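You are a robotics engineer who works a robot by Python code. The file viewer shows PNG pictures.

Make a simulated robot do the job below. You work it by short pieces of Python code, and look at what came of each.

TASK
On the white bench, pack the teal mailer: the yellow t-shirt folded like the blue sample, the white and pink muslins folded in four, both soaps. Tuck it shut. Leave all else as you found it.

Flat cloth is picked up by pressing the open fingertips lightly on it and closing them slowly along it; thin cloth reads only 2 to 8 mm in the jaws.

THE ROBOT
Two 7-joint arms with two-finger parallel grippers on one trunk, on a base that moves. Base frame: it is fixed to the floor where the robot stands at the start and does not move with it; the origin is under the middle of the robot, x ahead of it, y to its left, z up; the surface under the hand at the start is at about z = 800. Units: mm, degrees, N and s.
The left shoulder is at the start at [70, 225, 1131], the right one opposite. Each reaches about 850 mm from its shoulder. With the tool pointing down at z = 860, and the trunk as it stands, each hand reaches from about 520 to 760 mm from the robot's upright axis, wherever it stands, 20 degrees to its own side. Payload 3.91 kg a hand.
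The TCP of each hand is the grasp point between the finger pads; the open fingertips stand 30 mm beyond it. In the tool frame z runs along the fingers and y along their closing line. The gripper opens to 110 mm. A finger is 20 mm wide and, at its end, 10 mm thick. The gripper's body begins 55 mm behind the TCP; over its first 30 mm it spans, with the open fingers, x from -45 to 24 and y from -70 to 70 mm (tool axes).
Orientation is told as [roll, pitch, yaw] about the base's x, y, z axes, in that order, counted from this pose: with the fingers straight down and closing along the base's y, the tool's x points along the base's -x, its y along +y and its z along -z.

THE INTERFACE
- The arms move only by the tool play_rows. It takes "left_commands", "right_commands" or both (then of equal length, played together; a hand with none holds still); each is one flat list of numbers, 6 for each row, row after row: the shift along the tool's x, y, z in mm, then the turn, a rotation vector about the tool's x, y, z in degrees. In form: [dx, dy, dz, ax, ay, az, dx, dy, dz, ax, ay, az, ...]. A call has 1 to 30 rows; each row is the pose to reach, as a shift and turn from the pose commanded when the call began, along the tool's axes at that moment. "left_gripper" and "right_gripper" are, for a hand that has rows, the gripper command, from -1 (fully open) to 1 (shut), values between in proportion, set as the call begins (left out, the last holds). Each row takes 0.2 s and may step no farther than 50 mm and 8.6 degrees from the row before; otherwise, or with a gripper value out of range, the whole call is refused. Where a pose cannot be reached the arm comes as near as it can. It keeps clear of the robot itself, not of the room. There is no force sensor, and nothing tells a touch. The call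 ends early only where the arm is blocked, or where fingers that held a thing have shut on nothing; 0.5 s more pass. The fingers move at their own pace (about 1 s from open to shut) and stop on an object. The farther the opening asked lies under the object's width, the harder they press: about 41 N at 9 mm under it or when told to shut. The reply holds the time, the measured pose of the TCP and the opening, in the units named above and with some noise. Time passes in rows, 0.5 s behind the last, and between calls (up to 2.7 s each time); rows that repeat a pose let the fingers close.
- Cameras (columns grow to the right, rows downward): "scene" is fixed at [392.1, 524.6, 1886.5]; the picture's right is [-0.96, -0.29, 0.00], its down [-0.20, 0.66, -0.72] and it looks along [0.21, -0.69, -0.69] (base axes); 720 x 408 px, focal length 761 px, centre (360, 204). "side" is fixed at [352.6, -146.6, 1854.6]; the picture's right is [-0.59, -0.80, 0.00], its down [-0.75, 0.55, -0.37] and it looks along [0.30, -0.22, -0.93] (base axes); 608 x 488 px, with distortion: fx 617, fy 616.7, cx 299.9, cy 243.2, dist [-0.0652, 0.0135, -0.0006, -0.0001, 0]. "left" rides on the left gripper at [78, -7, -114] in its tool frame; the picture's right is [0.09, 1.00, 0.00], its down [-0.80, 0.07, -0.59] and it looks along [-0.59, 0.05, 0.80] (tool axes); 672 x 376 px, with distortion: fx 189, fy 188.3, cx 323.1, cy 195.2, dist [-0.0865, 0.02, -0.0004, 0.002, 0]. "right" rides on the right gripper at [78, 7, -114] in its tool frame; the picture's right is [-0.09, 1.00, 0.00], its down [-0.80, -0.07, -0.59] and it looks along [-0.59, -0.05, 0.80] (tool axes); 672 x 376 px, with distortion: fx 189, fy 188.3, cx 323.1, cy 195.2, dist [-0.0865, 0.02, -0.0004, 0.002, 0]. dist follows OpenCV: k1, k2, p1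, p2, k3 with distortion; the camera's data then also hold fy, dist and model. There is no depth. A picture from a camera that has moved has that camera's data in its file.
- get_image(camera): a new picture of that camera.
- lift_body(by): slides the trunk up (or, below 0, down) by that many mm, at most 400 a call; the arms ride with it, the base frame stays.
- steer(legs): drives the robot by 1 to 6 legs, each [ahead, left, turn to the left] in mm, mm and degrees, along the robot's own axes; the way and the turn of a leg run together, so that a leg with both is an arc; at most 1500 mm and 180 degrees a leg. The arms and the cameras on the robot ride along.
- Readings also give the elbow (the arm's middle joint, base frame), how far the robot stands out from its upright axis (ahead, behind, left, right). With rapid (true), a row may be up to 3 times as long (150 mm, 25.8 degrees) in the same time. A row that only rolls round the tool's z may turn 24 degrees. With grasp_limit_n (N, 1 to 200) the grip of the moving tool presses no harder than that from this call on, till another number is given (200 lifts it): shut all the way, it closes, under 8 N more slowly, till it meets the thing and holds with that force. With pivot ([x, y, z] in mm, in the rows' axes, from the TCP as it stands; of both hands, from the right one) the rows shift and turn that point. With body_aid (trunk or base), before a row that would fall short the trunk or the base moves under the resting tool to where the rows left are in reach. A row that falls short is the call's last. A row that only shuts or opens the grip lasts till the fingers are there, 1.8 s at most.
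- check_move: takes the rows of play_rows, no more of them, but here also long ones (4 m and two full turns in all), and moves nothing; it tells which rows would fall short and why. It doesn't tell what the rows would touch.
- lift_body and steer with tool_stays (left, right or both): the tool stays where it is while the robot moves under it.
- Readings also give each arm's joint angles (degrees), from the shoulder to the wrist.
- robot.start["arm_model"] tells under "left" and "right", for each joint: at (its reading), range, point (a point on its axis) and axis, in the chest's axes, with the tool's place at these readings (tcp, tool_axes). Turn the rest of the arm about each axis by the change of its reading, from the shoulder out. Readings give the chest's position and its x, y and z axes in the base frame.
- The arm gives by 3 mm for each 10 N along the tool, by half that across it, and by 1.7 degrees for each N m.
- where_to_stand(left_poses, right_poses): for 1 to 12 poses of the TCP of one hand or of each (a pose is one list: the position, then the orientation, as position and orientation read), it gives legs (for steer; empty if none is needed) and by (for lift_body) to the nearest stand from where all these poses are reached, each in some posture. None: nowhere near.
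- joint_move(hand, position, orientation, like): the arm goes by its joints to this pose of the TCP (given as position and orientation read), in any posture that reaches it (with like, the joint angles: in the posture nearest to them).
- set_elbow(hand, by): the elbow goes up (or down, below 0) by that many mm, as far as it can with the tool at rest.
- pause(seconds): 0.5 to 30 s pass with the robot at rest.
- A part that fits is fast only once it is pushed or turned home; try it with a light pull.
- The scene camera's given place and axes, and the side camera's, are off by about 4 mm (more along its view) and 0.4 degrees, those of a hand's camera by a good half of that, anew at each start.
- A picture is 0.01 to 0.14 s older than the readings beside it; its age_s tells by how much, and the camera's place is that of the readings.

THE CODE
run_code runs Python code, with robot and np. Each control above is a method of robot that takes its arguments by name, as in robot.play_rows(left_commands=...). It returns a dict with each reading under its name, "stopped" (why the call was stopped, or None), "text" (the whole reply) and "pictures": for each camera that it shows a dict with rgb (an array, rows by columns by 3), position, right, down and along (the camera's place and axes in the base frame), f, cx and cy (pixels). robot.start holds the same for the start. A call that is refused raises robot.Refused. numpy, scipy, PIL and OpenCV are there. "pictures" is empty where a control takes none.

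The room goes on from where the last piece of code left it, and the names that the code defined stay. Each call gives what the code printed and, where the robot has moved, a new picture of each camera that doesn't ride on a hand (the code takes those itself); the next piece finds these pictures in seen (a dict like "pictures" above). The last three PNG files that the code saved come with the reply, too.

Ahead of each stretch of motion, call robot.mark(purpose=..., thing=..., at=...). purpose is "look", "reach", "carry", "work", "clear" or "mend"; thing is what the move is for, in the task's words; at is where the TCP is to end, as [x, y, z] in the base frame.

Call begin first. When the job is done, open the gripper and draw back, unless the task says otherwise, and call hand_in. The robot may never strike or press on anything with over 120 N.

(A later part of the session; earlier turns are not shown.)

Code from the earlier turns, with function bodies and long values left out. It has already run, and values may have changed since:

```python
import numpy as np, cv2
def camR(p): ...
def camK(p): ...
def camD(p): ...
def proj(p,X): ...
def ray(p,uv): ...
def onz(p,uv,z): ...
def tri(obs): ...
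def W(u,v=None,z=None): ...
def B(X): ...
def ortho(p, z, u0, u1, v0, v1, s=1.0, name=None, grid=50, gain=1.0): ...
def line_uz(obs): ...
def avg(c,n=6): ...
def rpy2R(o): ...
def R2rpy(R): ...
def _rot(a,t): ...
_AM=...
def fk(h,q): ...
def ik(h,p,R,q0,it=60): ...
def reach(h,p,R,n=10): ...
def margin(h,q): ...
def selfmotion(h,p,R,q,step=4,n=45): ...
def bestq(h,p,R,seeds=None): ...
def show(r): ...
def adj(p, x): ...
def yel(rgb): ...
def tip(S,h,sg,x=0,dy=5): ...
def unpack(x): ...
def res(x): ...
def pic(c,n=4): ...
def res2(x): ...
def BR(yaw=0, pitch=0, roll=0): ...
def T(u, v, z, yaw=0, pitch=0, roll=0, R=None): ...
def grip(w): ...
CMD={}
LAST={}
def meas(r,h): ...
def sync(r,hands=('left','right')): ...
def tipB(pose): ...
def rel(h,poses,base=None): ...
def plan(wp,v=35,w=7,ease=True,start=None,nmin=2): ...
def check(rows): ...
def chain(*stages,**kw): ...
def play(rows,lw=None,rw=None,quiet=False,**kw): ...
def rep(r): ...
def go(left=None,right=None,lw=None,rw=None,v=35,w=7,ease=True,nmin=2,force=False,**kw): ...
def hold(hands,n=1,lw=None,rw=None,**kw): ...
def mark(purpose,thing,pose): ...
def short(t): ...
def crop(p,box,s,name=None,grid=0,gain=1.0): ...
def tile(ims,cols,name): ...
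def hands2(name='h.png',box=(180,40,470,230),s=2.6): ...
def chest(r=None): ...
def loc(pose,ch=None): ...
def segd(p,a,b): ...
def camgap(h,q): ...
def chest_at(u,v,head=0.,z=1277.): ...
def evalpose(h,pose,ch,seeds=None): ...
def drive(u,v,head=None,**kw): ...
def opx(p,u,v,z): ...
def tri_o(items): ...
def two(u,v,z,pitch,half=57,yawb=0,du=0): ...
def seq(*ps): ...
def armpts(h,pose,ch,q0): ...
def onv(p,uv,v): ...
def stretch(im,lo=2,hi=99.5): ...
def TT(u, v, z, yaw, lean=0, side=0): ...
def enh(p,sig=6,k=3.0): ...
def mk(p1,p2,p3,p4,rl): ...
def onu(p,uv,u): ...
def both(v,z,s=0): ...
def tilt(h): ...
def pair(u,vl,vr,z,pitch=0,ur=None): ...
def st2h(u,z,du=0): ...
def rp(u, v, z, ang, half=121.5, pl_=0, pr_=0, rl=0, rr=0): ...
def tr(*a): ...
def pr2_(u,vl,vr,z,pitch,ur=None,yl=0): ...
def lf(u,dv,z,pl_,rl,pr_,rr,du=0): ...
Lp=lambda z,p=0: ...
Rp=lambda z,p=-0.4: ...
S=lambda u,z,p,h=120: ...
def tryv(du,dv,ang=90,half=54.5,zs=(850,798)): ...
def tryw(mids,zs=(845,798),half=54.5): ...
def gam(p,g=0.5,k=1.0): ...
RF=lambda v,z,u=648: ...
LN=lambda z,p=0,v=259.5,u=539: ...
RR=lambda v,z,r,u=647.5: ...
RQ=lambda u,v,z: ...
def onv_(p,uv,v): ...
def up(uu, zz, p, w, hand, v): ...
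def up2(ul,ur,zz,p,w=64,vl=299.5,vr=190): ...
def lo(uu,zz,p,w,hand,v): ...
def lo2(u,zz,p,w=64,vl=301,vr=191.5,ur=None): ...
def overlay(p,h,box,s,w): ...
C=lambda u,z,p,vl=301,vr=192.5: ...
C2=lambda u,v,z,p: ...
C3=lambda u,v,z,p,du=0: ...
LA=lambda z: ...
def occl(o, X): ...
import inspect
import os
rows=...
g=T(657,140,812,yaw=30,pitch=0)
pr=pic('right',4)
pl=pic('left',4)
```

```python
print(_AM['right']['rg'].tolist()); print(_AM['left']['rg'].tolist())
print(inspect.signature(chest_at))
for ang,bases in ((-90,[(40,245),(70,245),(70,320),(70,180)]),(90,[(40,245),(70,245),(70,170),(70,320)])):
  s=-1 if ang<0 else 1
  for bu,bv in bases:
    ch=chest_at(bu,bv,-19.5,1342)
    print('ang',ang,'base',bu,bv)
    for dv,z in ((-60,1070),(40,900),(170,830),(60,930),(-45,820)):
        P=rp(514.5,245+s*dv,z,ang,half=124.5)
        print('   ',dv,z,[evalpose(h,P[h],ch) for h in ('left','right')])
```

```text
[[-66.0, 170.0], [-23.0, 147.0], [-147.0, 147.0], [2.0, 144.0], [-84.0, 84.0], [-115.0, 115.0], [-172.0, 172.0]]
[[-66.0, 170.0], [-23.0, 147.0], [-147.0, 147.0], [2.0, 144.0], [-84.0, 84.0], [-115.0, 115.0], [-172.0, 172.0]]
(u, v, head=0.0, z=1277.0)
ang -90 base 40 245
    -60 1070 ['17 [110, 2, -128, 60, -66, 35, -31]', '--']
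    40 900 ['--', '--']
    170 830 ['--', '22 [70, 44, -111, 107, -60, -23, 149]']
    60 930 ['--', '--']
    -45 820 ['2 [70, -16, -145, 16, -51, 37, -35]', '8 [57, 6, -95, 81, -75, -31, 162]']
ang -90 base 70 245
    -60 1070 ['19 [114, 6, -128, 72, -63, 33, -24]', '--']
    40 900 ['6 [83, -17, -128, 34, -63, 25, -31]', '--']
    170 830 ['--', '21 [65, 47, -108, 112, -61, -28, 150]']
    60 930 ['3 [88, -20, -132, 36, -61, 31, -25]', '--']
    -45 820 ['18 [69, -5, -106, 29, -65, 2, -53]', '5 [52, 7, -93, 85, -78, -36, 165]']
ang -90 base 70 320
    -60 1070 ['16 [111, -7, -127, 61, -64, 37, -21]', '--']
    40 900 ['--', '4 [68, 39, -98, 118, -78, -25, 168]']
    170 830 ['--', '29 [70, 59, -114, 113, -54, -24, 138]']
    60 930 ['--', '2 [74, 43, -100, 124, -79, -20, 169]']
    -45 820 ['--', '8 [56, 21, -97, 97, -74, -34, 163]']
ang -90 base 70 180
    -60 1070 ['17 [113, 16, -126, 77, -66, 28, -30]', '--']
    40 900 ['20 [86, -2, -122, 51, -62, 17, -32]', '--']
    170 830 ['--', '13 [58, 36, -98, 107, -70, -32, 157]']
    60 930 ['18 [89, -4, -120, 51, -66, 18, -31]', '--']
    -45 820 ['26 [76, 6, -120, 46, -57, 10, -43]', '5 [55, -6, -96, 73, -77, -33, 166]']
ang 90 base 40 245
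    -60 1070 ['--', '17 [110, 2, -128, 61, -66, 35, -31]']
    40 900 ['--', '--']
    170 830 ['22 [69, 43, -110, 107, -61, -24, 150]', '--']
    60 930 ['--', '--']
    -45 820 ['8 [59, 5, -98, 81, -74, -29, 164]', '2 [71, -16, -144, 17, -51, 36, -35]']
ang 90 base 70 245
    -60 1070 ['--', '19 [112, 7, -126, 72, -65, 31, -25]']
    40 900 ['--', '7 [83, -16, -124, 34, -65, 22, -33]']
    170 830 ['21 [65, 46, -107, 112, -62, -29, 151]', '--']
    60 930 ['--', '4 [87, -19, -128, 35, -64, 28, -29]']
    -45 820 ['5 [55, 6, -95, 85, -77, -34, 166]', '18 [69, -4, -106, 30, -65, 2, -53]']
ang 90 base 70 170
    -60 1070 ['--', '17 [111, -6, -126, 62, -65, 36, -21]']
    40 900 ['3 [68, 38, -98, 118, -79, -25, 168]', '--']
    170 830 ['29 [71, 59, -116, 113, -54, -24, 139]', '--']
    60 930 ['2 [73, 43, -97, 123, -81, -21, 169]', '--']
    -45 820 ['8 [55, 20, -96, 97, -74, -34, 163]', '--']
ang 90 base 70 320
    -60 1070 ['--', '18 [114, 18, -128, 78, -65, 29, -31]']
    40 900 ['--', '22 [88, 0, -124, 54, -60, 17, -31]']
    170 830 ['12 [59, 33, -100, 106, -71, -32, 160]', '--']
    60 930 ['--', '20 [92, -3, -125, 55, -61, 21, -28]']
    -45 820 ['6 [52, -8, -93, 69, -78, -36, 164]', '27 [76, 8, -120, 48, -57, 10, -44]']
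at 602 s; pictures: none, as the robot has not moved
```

```python
def track(h,poses,ch,q0):
    q=np.array(q0,float); ms=[]
    for P in poses:
        p,R=loc(P,ch); q1,e=ik(h,p,R,q)
        if e>1: ms.append(-1); continue
        c=selfmotion(h,p,R,q1,6,6); sc=[min(margin(h,x).min(),camgap(h,x)-46) for x in c]; i=int(np.argmax(sc)); q=c[i]; ms.append(round(sc[i]))
    return ms,q
q0={h:LAST['r'][h+'_joint angles'] for h in ('left','right')}
key=((-60,1070),(-10,980),(60,900),(150,850),(60,935),(-45,825))
res=[]
for hb in (25,35,45):
  for bu in (40,75,110):
    for bv in (-60,0,60,120):
        ch=chest_at(bu,bv,-19.5+hb,1342)
        Ps=[rp(514.5,245+dv,z,90,half=124.5,pr_=8) for dv,z in key]
        m={h:track(h,[P[h] for P in Ps],ch,q0[h])[0] for h in q0}
        res.append((min(min(m['left']),min(m['right'])),hb,bu,bv,m))
for r in sorted(res,key=lambda r:-r[0])[:14]: print(r)
```

```text
(11, 45, 110, 60, {'left': [11, 18, 24, 26, 24, 15], 'right': [13, 20, 24, 25, 22, 30]})
(10, 45, 75, 60, {'left': [10, 15, 21, 25, 21, 11], 'right': [13, 19, 24, 24, 22, 31]})
(9, 35, 40, 120, {'left': [9, 14, 21, 25, 22, 9], 'right': [15, 21, 25, 13, 23, 30]})
(5, 35, 75, 120, {'left': [5, 11, 23, 26, 21, 12], 'right': [14, 20, 24, 22, 23, 30]})
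(5, 45, 40, 60, {'left': [7, 11, 17, 23, 18, 7], 'right': [12, 19, 24, 5, 18, 31]})
(5, 45, 110, 120, {'left': [5, 11, 18, 25, 18, 8], 'right': [8, 18, 23, 26, 21, 32]})
(2, 35, 110, 60, {'left': [5, 14, 24, 26, 23, 22], 'right': [17, 21, 24, 2, 23, 28]})
(2, 45, 75, 120, {'left': [2, 8, 16, 23, 16, 6], 'right': [9, 18, 25, 26, 23, 32]})
(-1, 25, 40, -60, {'left': [20, 21, 25, 27, 23, 26], 'right': [15, -1, -1, -1, -1, -1]})
(-1, 25, 40, 0, {'left': [13, 21, 24, 27, 23, 26], 'right': [19, 16, -1, -1, -1, 12]})
(-1, 25, 40, 60, {'left': [8, 16, 24, 26, 23, 24], 'right': [18, 22, 5, -1, 10, 28]})
(-1, 25, 40, 120, {'left': [4, 10, 22, 26, 20, 18], 'right': [18, 22, 24, -1, 23, 30]})
(-1, 25, 75, -60, {'left': [17, 21, 24, 27, 22, 27], 'right': [18, 2, -1, -1, -1, -1]})
(-1, 25, 75, 0, {'left': [10, 19, 24, 27, 23, 26], 'right': [20, 20, -1, -1, -1, 21]})
at 602 s; pictures: none, as the robot has not moved
```

```python
t_,R_,pts,axs=fk('right',LAST['r']['right_joint angles']); print(np.linalg.norm(pts-t_,axis=1).round())
wp=seq({'left':T(730,335,900,yaw=-55,pitch=12),'right':T(648,118,885,yaw=52,pitch=5)},
       rp(630,215,990,0,half=120,pl_=6,pr_=8), rp(555,190,1085,35,half=122.5,pl_=0,pr_=8))
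rows=plan(wp,v=32,w=7); print(len(rows['left']),check(rows))
print([round(np.linalg.norm(tipB(a)-tipB(b))) for a,b in zip(rows['left'],rows['right'])])
```

```text
[701. 720. 642. 466. 265. 190. 135.]
20 every row is in reach
[227, 229, 230, 231, 232, 233, 234, 235, 236, 237, 239, 240, 240, 240, 239, 238, 238, 240, 243, 245]
at 602 s; pictures: scene, side
```

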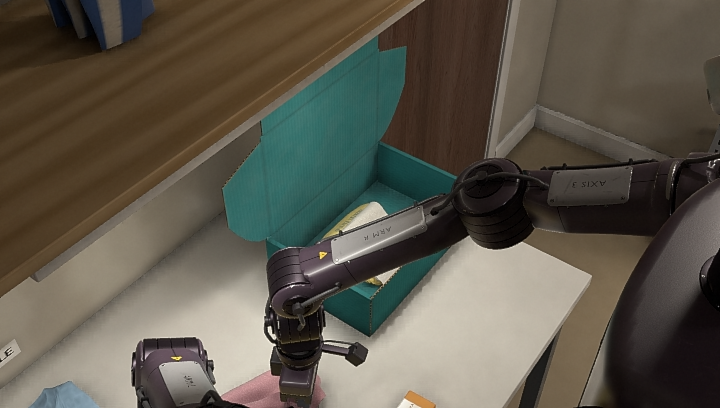

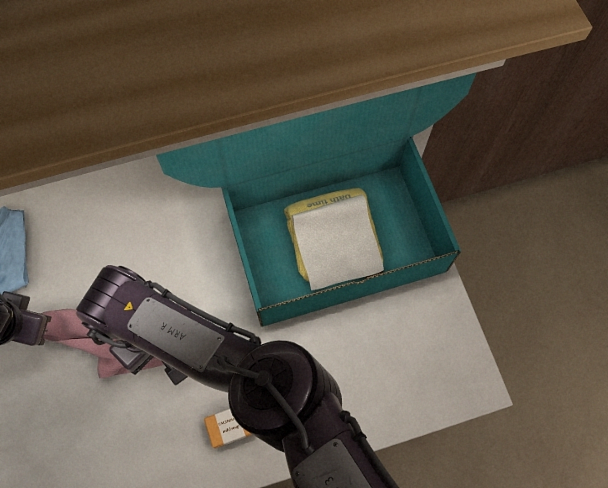

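```python
mark('work','pink muslin',rows['right'][-1])
play(rows)
pr=pic('right',4); pl=pic('left',4); pd=pic('side',4); ps=pic('scene',4)
tile([crop(pl,(0,0,672,376),1.4,grid=50),crop(pr,(0,0,672,376),1.4,grid=50)],2,'a.png')
```

```text
t 607.2 base [152.9, 88.9, -19.8] chest z 1343.3
  left tip [ 485.3  288.8 1085.4] err [ 0.5 -1.6  0.4] ang 0.3 w 1.9 q [120, 44, -115, 129, -74, 14, 117] el [ 387.  551. 1452.]
  right tip [ 623.9   88.2 1085.6] err [-1.3 -1.4  0.6] ang 0.3 w 2.4 q [113, 17, -112, 96, -71, 12, 43] el [ 457. -165. 1450.]
at 608 s; pictures: scene, side, a.png
```

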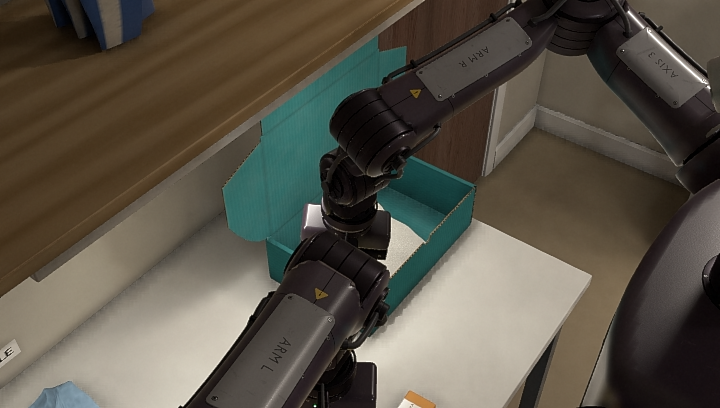

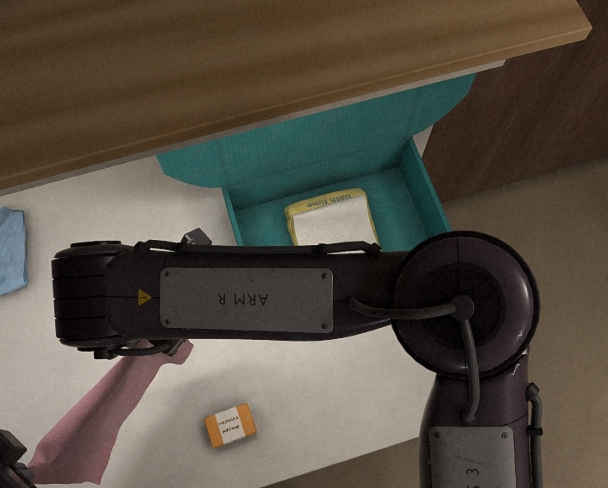

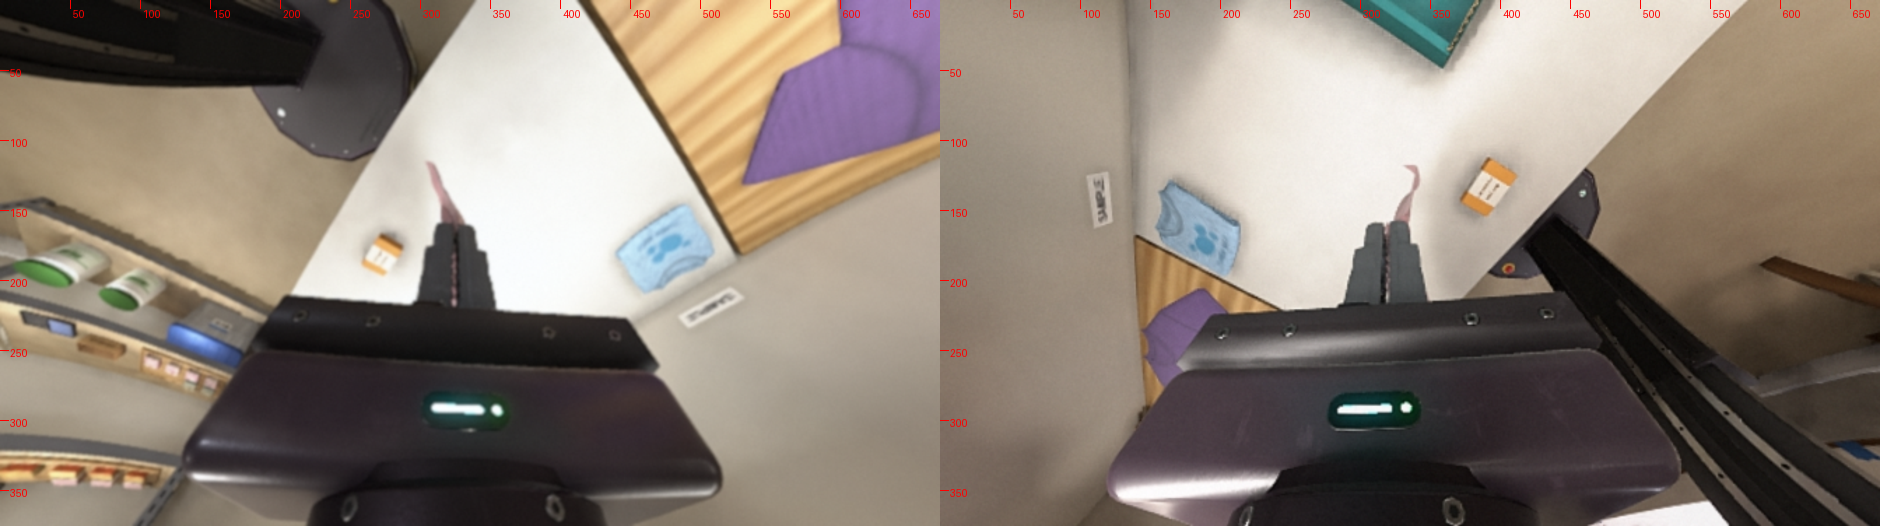

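```python
tile([crop(enh(pd,8,1.5),(0,310,220,488),4,grid=20),crop(pl,(0,120,220,376),3.4,grid=20)],2,'a.png')
tr((pd,(101,484)),(pl,(305,116)))
tr((pd,(192,342)),(pr,(331,118)))
tr((pd,(183,362)),(pr,(341,120)))
```

```text
[467. 263. 870.] [2.2, 2.2] from hand 319
[633.  78. 906.] [1.3, 1.3] from hand 180
[616.  93. 856.] [10.8, 10.8] from hand 229
at 608 s; pictures: a.png
```

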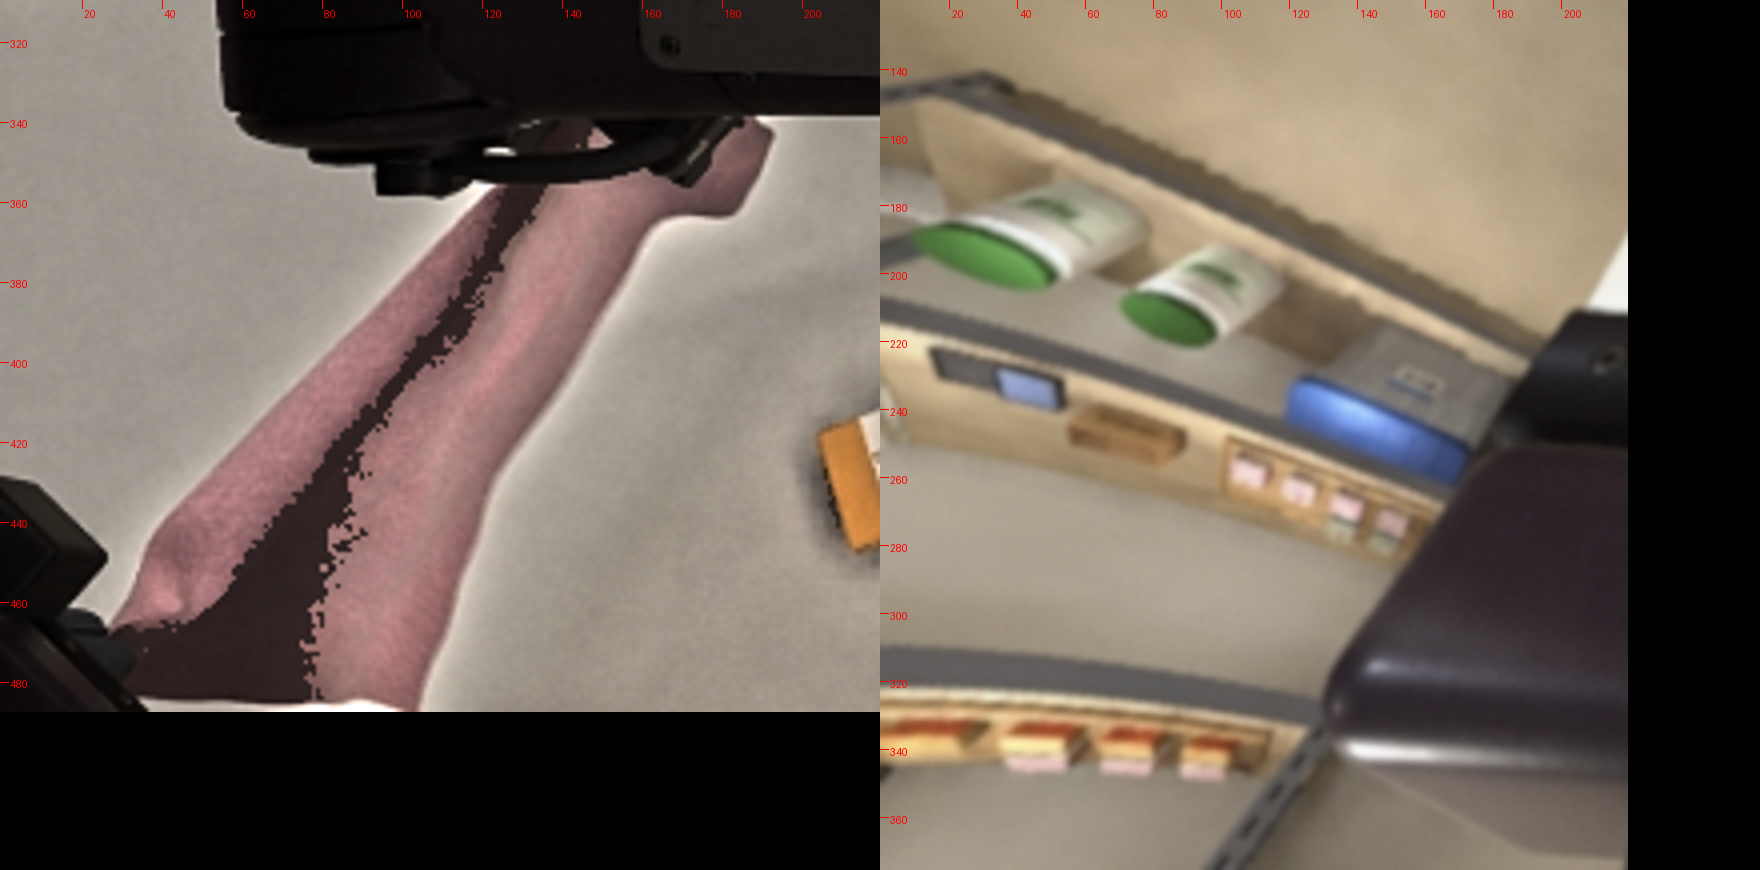

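```python
ch=chest_at(45,80,15.5,1342)
print([evalpose(h,CMD[h],ch) for h in ('left','right')])
for f in (.33,.66):
    ch=chest_at(114.5+(45-114.5)*f,135-55*f,-19.8+35.3*f,1342); print([evalpose(h,CMD[h],ch) for h in ('left','right')])
mark('work','pink muslin',CMD['right'])
r=drive(45,80,15.5,tool_stays='both')
print(r['text'])
```

```text
['15 [114, -7, -115, 76, -68, 30, 84]', '11 [130, 55, -136, 108, -71, 9, 47]']
['23 [125, 24, -124, 115, -61, 22, 110]', '20 [122, 26, -126, 101, -63, 16, 49]']
['24 [122, 8, -123, 98, -59, 28, 101]', '16 [125, 39, -131, 105, -66, 13, 49]']
base uv [46.4 73.5] heading 15.1
t 613.1 base [68.3, 53.8, 15.1] chest z 1342.8
  left tip [ 486.9  282.8 1085.5] err [0. 0. 0.] ang 0.0 w 1.9 q [114, -6, -114, 78, -69, 28, 84] el [ 230.  418. 1454.]
  right tip [ 623.7   82.2 1084.8] err [0. 0. 0.] ang 0.0 w 2.4 q [122, 59, -124, 109, -78, 5, 46] el [ 495. -190. 1423.]
t: 613.1
left_position: [553.3, 104.1, 1115.5]
left_orientation: [0.1, -0.1, -75.1]
left_gripper_width: 1.9
left_joint angles: [113.5, -6.1, -113.9, 77.5, -68.8, 28.1, 83.8]
left_elbow: [356.0, 317.0, 1454.0]
right_position: [611.5, -129.3, 1114.5]
right_orientation: [-6.5, 4.6, 104.9]
right_gripper_width: 2.4
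right_joint angles: [122.2, 59.4, -123.8, 109.0, -78.5, 5.1, 46.3]
right_elbow: [403.0, -344.0, 1423.0]
trunk travel left (down, up): [-838.0, 102.0]
robot x, y, heading: [68.3, 53.8, 15.1]
stands out: [540.0, 260.0, 280.0, 560.0]
chest position: [74.8, 56.3, 1342.8]
chest axes: [[0.9648, 0.263, -0.0041], [-0.263, 0.9648, 0.0017], [0.0044, -0.0005, 1.0]]
at 613 s; pictures: scene, side
```

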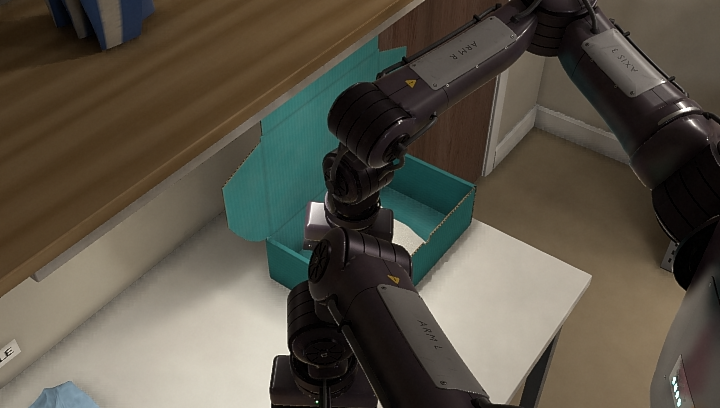

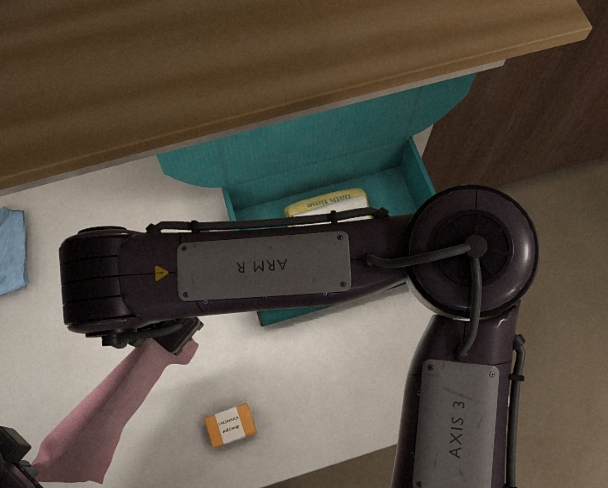

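```python
RP=lambda v,z,u=514.5,h=123.5,pr_=9,rl=0,ang=90,pl_=0: rp(u,v,z,ang,half=h,pr_=pr_,rl=rl,rr=rl,pl_=pl_)
wp=seq(RP(172,1068,u=528,ang=68),RP(163,1036),RP(186,1005),RP(240,952),RP(300,892,pr_=11),RP(355,842,pr_=13))
rows=plan(wp,v=[28,28,22,24,24,22],w=7); print(len(rows['left']),check(rows))
ch=chest_at(46.4,73.5,15.1,1342)
for h in rows: print(h,track(h,rows[h][::2],ch,LAST['r'][h+'_joint angles'])[0])
print([round(np.linalg.norm(tipB(a)-tipB(b))) for a,b in zip(rows['left'],rows['right'])])
```

```text
23 every row is in reach
left [16, 19, 18, 16, 11, 12, 16, 20, 24, 25, 25, 26]
right [11, 13, 14, 16, 17, 19, 21, 23, 23, 25, 24, 15]
[243, 244, 245, 246, 247, 247, 246, 245, 247, 247, 247, 247, 247, 247, 247, 247, 247, 247, 247, 247, 247, 247, 247]
at 614 s; pictures: scene, side
```

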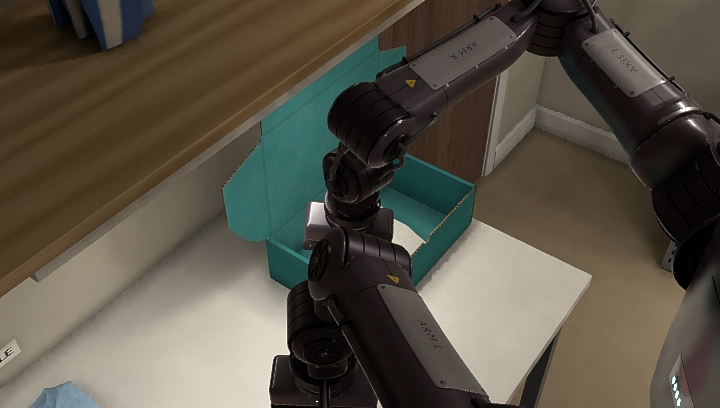

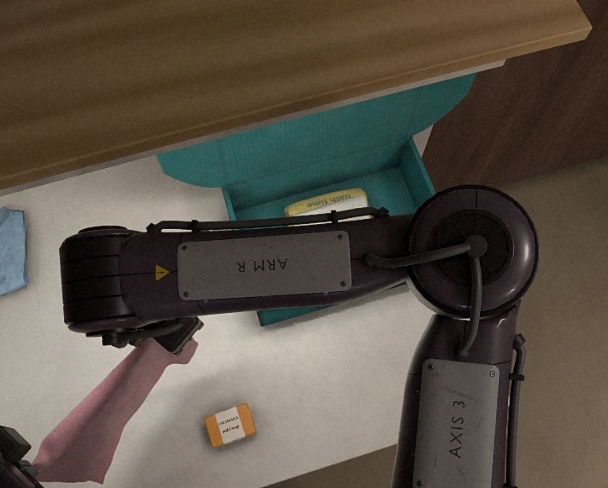

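```python
mark('work','pink muslin',rows['right'][-1])
play(rows)
pr=pic('right',4); pl=pic('left',4); pd=pic('side',4); ps=pic('scene',4)
tile([crop(pl,(0,0,672,376),1.4,grid=50),crop(pr,(0,0,672,376),1.4,grid=50)],2,'a.png')
tile([ortho(q,803,340,700,60,420,1.7,grid=50) for q in (pl,pr,pd)],3,'b.png')
```

```text
t 619.5 base [68.3, 53.9, 15.1] chest z 1342.6
  left tip [390.8 356.5 841.8] err [-0.2  1.5 -0.2] ang 0.2 w 1.9 q [86, 8, -127, 84, -52, 0, 132] el [ 206.  492. 1313.]
  right tip [638.5 356.  842.4] err [0.5 1.  0.4] ang 0.4 w 2.4 q [77, -4, -128, 32, -55, 9, -7] el [ 447.  127. 1265.]
at 620 s; pictures: scene, side, a.png, b.png
```

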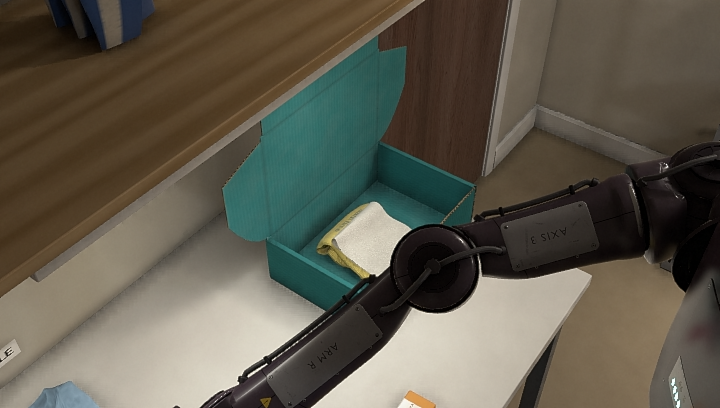

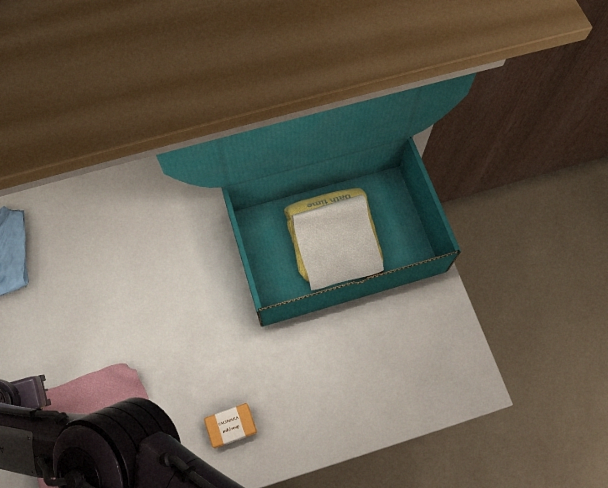

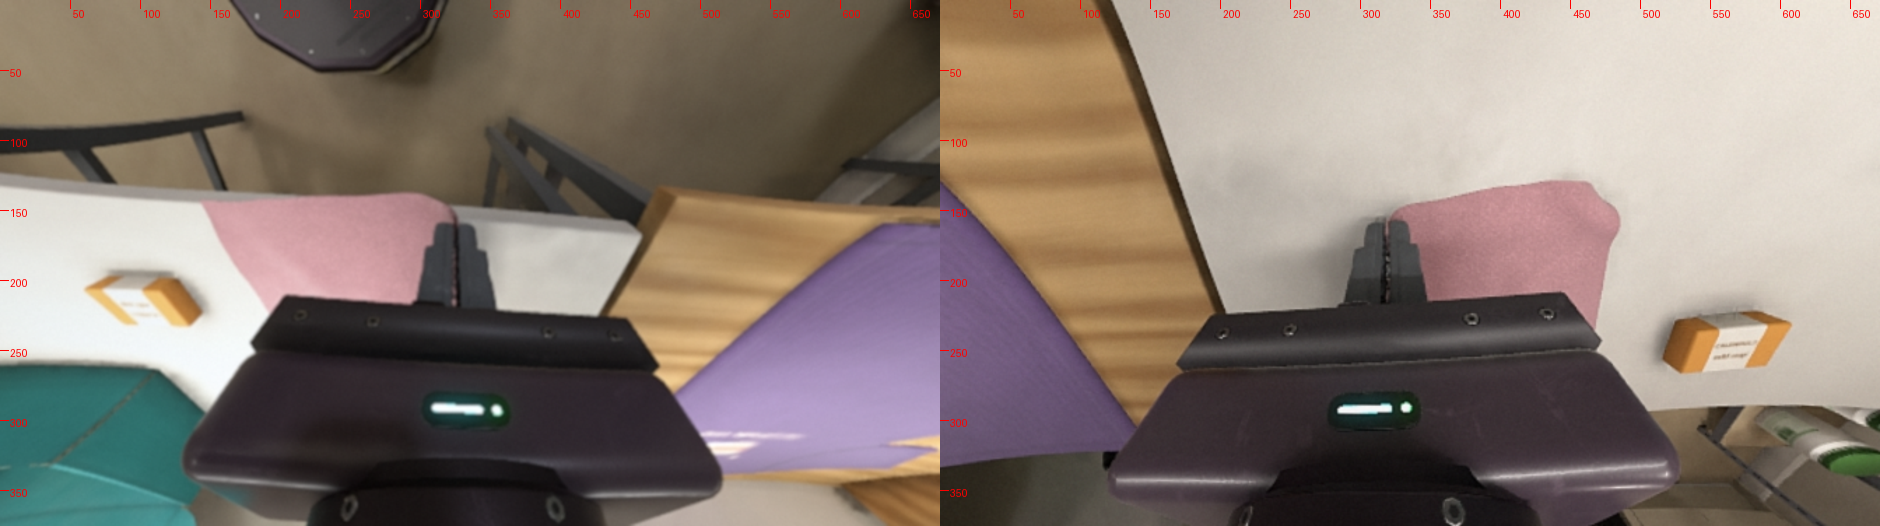

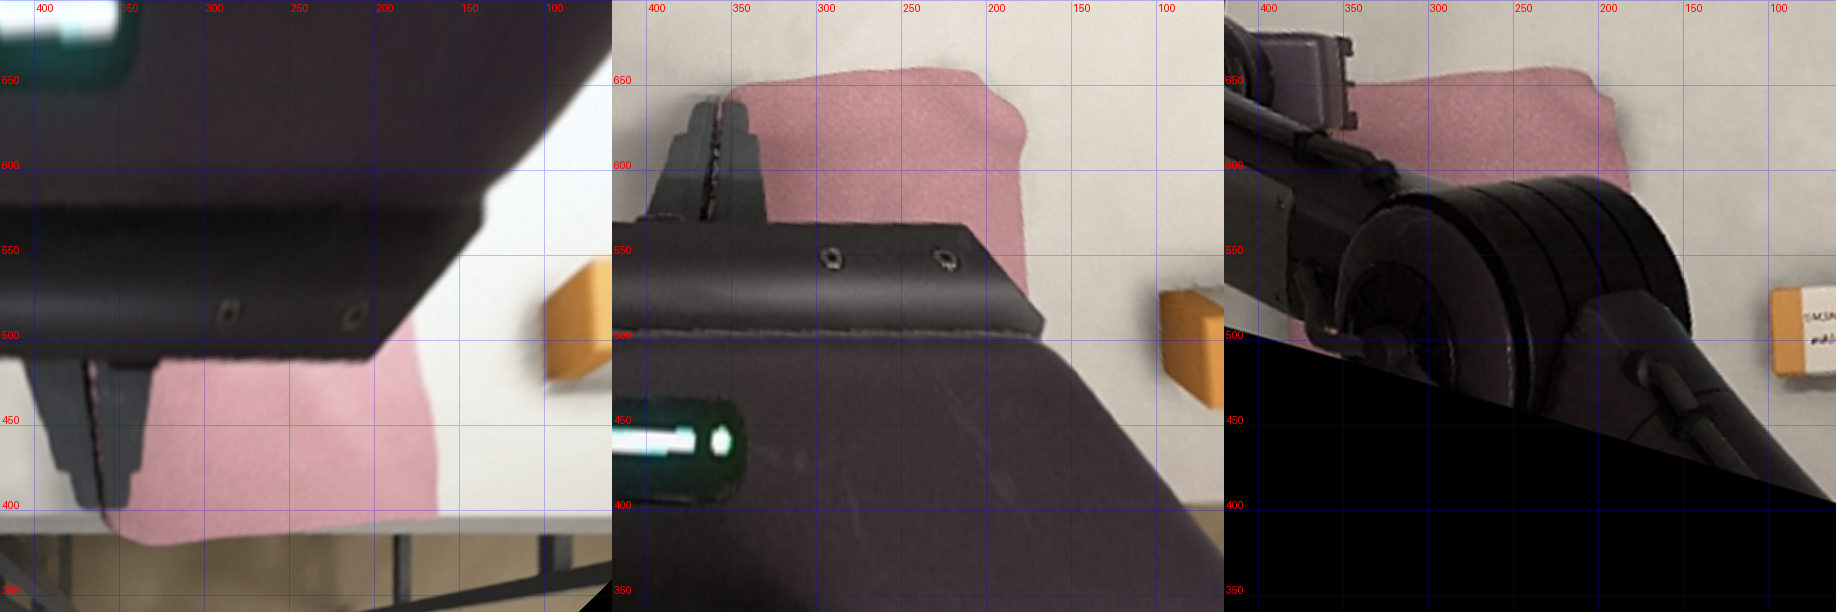

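```python
tile([crop(enh(pr,8,2),(380,105,520,245),6,grid=20),crop(enh(pd,8,2),(60,340,180,420),7,grid=20),crop(enh(pl,8,2),(120,120,340,230),4,grid=20)],2,'a.png')
tr((pd,(126,363)),(pr,(463,131)));tr((pd,(139,372)),(pr,(485,156)))
```

```text
[657. 206. 801.] [0.5, 0.5] from hand 156
[632. 185. 812.] [0.9, 0.9] from hand 173
at 620 s; pictures: a.png
```

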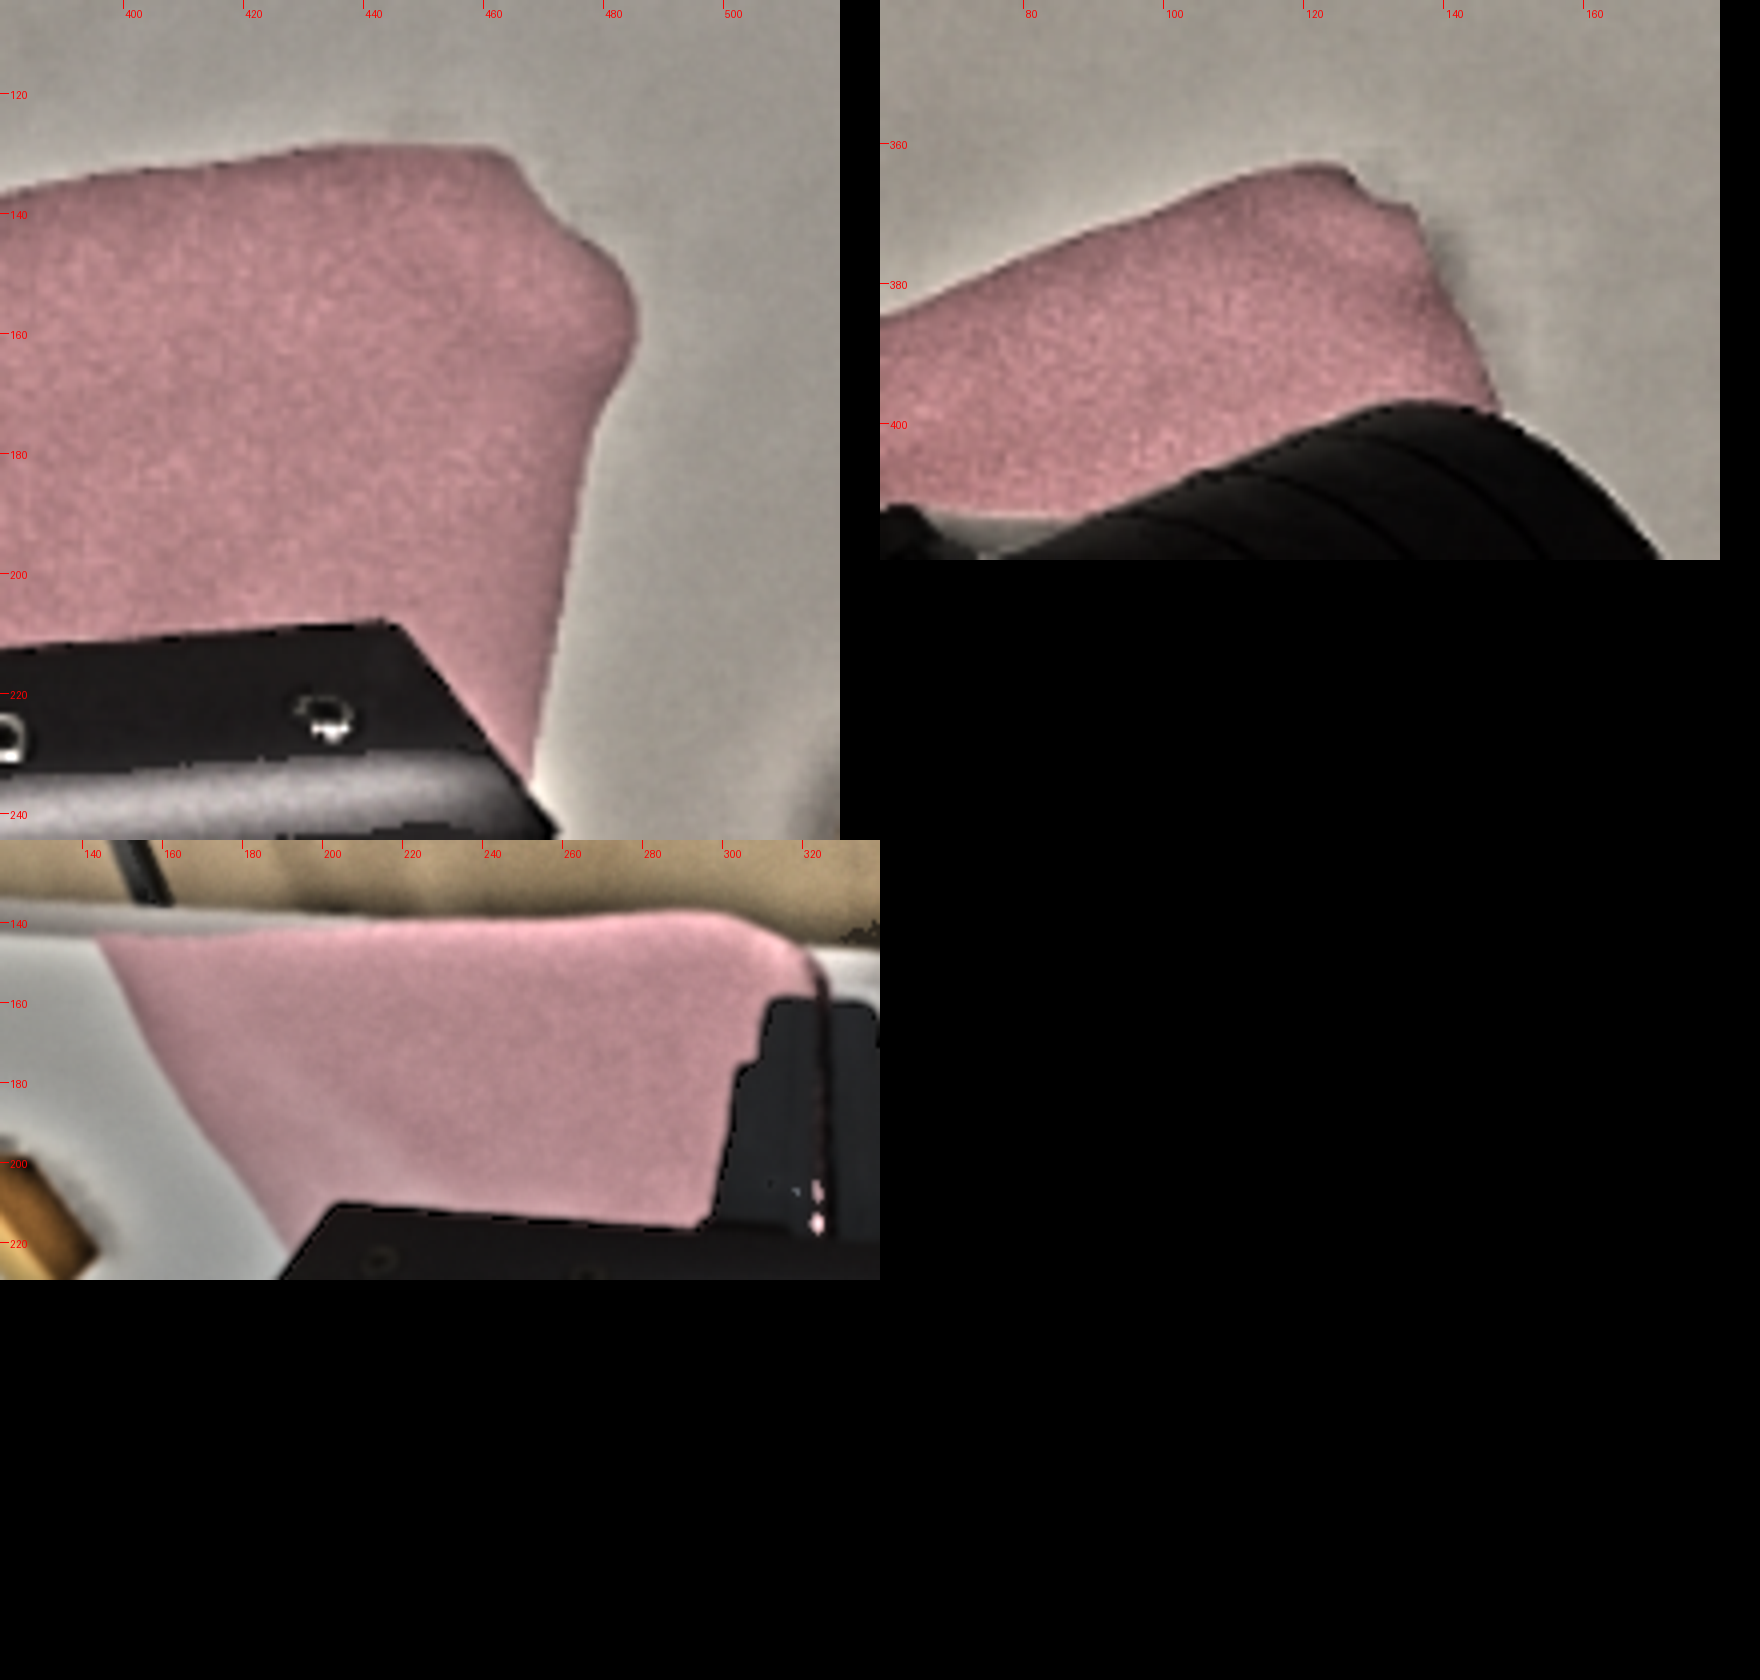

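```python
e=(CMD['right'][0]+W(0,75,0)-W(0,0,0),CMD['right'][1])
mark('work','pink muslin',e)
r=drive(46.4,148.5)
pr=pic('right',4); pl=pic('left',4); pd=pic('side',4)
tile([crop(pl,(0,0,672,376),1.4,grid=50),crop(pr,(0,0,672,376),1.4,grid=50)],2,'a.png')
tile([ortho(q,803,340,700,140,500,1.7,grid=50) for q in (pl,pr,pd)],3,'b.png')
```

```text
base uv [ 45.5 152. ] heading 15.3
t 621.2 base [93.6, 128.1, 15.3] chest z 1342.5
  left tip [389.1 433.2 841.6] err [0. 0. 0.] ang 0.0 w 1.9 q [87, 8, -127, 84, -52, 0, 132] el [ 204.  568. 1313.]
  right tip [636.4 433.2 842.3] err [0. 0. 0.] ang 0.0 w 2.4 q [77, -4, -128, 32, -55, 9, -7] el [ 445.  203. 1264.]
at 621 s; pictures: scene, side, a.png, b.png
```

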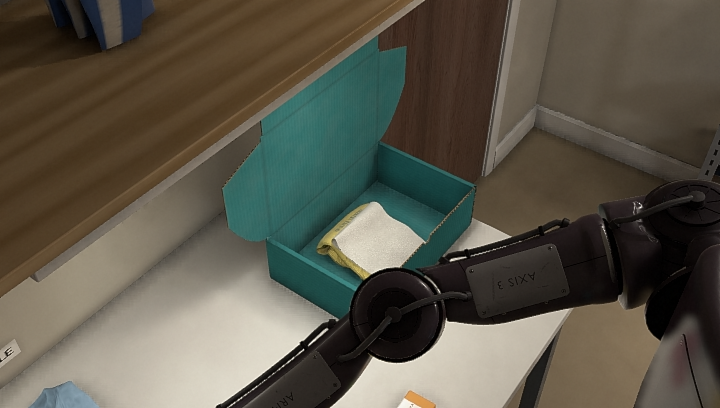

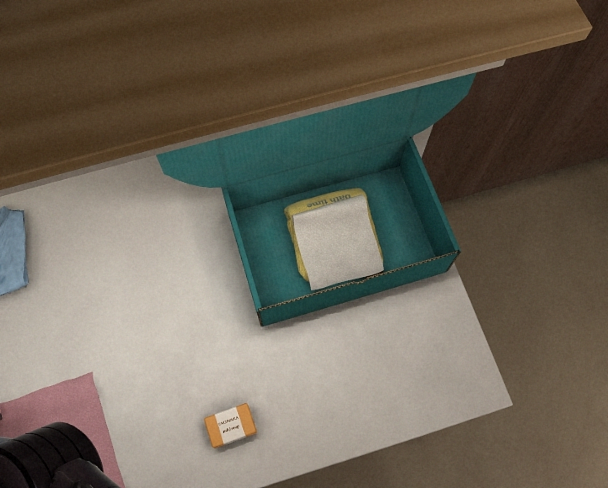

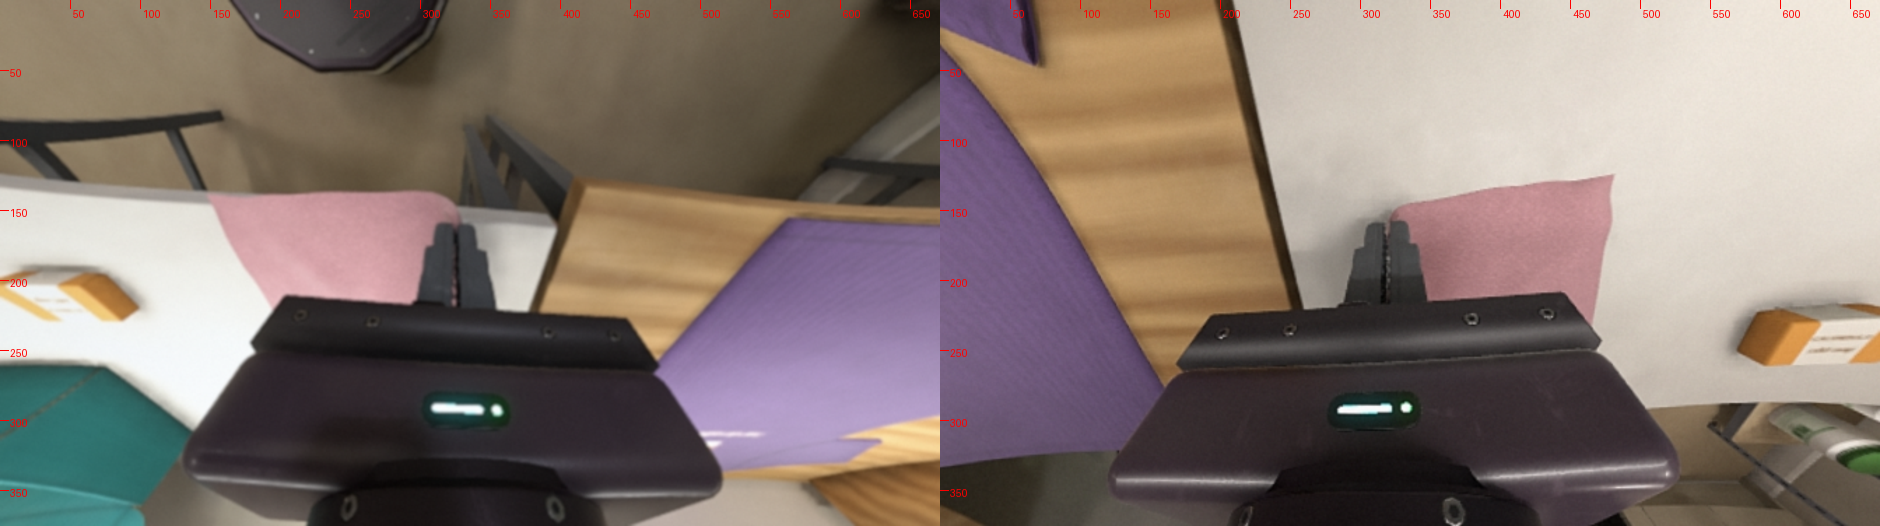

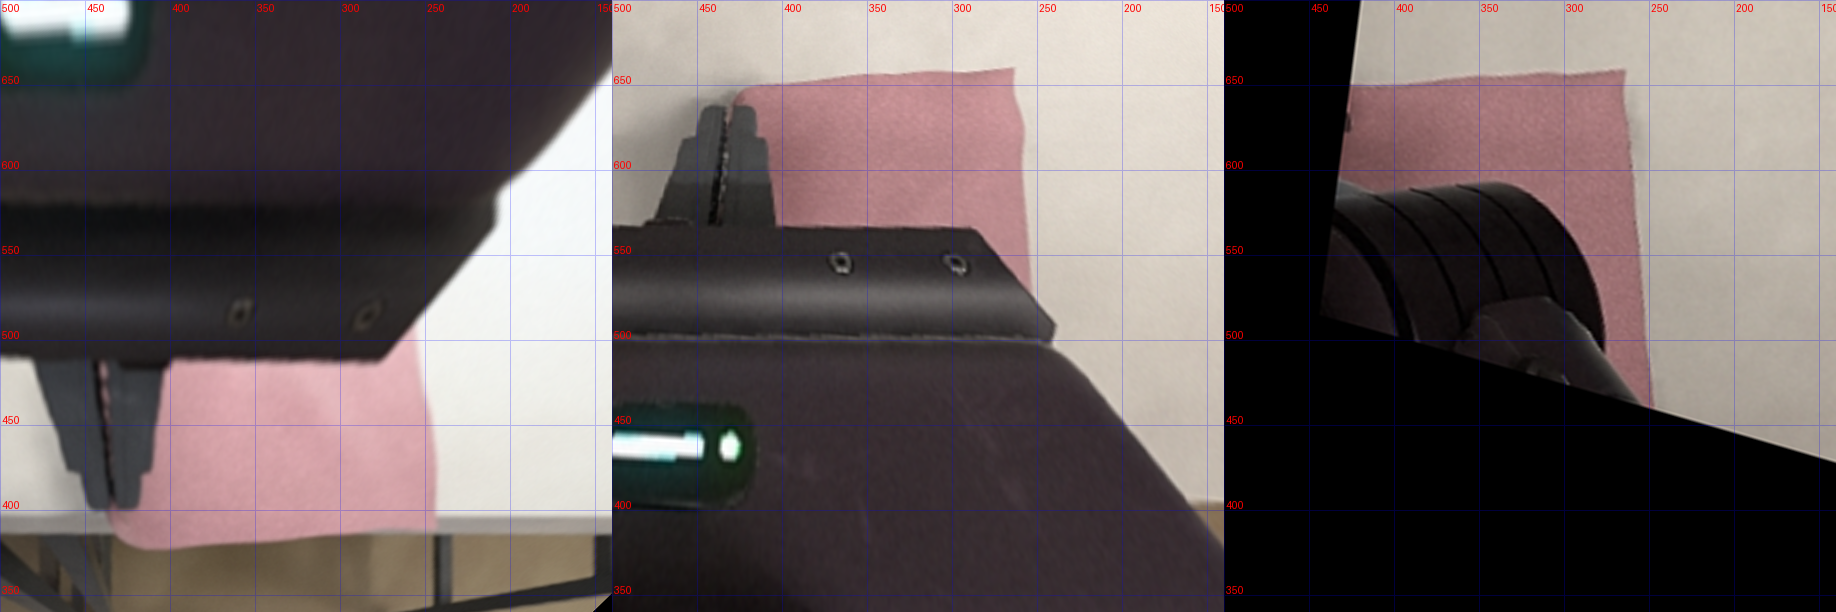

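```python
L=T(388,462,838,yaw=0,pitch=0); R=T(635,440,838,yaw=180,pitch=14)
mark('work','pink muslin',R)
go(left=[L],right=[R],v=12)
pr=pic('right',4); pl=pic('left',4); pd=pic('side',4)
tile([ortho(q,803,340,700,140,500,1.7,grid=50) for q in (pl,pr,pd)],3,'b.png')
tile([crop(pl,(280,130,380,230),7,grid=10,gain=1.3),crop(pr,(270,130,370,230),7,grid=10,gain=1.3)],2,'a.png')
```

```text
t 622.6 base [93.5, 127.9, 15.3] chest z 1342.6
  left tip [388.6 460.4 838.8] err [ 0.6 -1.6  0.8] ang 0.3 w 1.9 q [87, 11, -128, 83, -51, 1, 129] el [ 195.  579. 1314.]
  right tip [635.9 439.1 838.4] err [ 0.9 -0.9  0.4] ang 0.2 w 2.4 q [75, -7, -129, 27, -55, 10, -8] el [ 432.  211. 1256.]
at 623 s; pictures: scene, side, b.png, a.png
```

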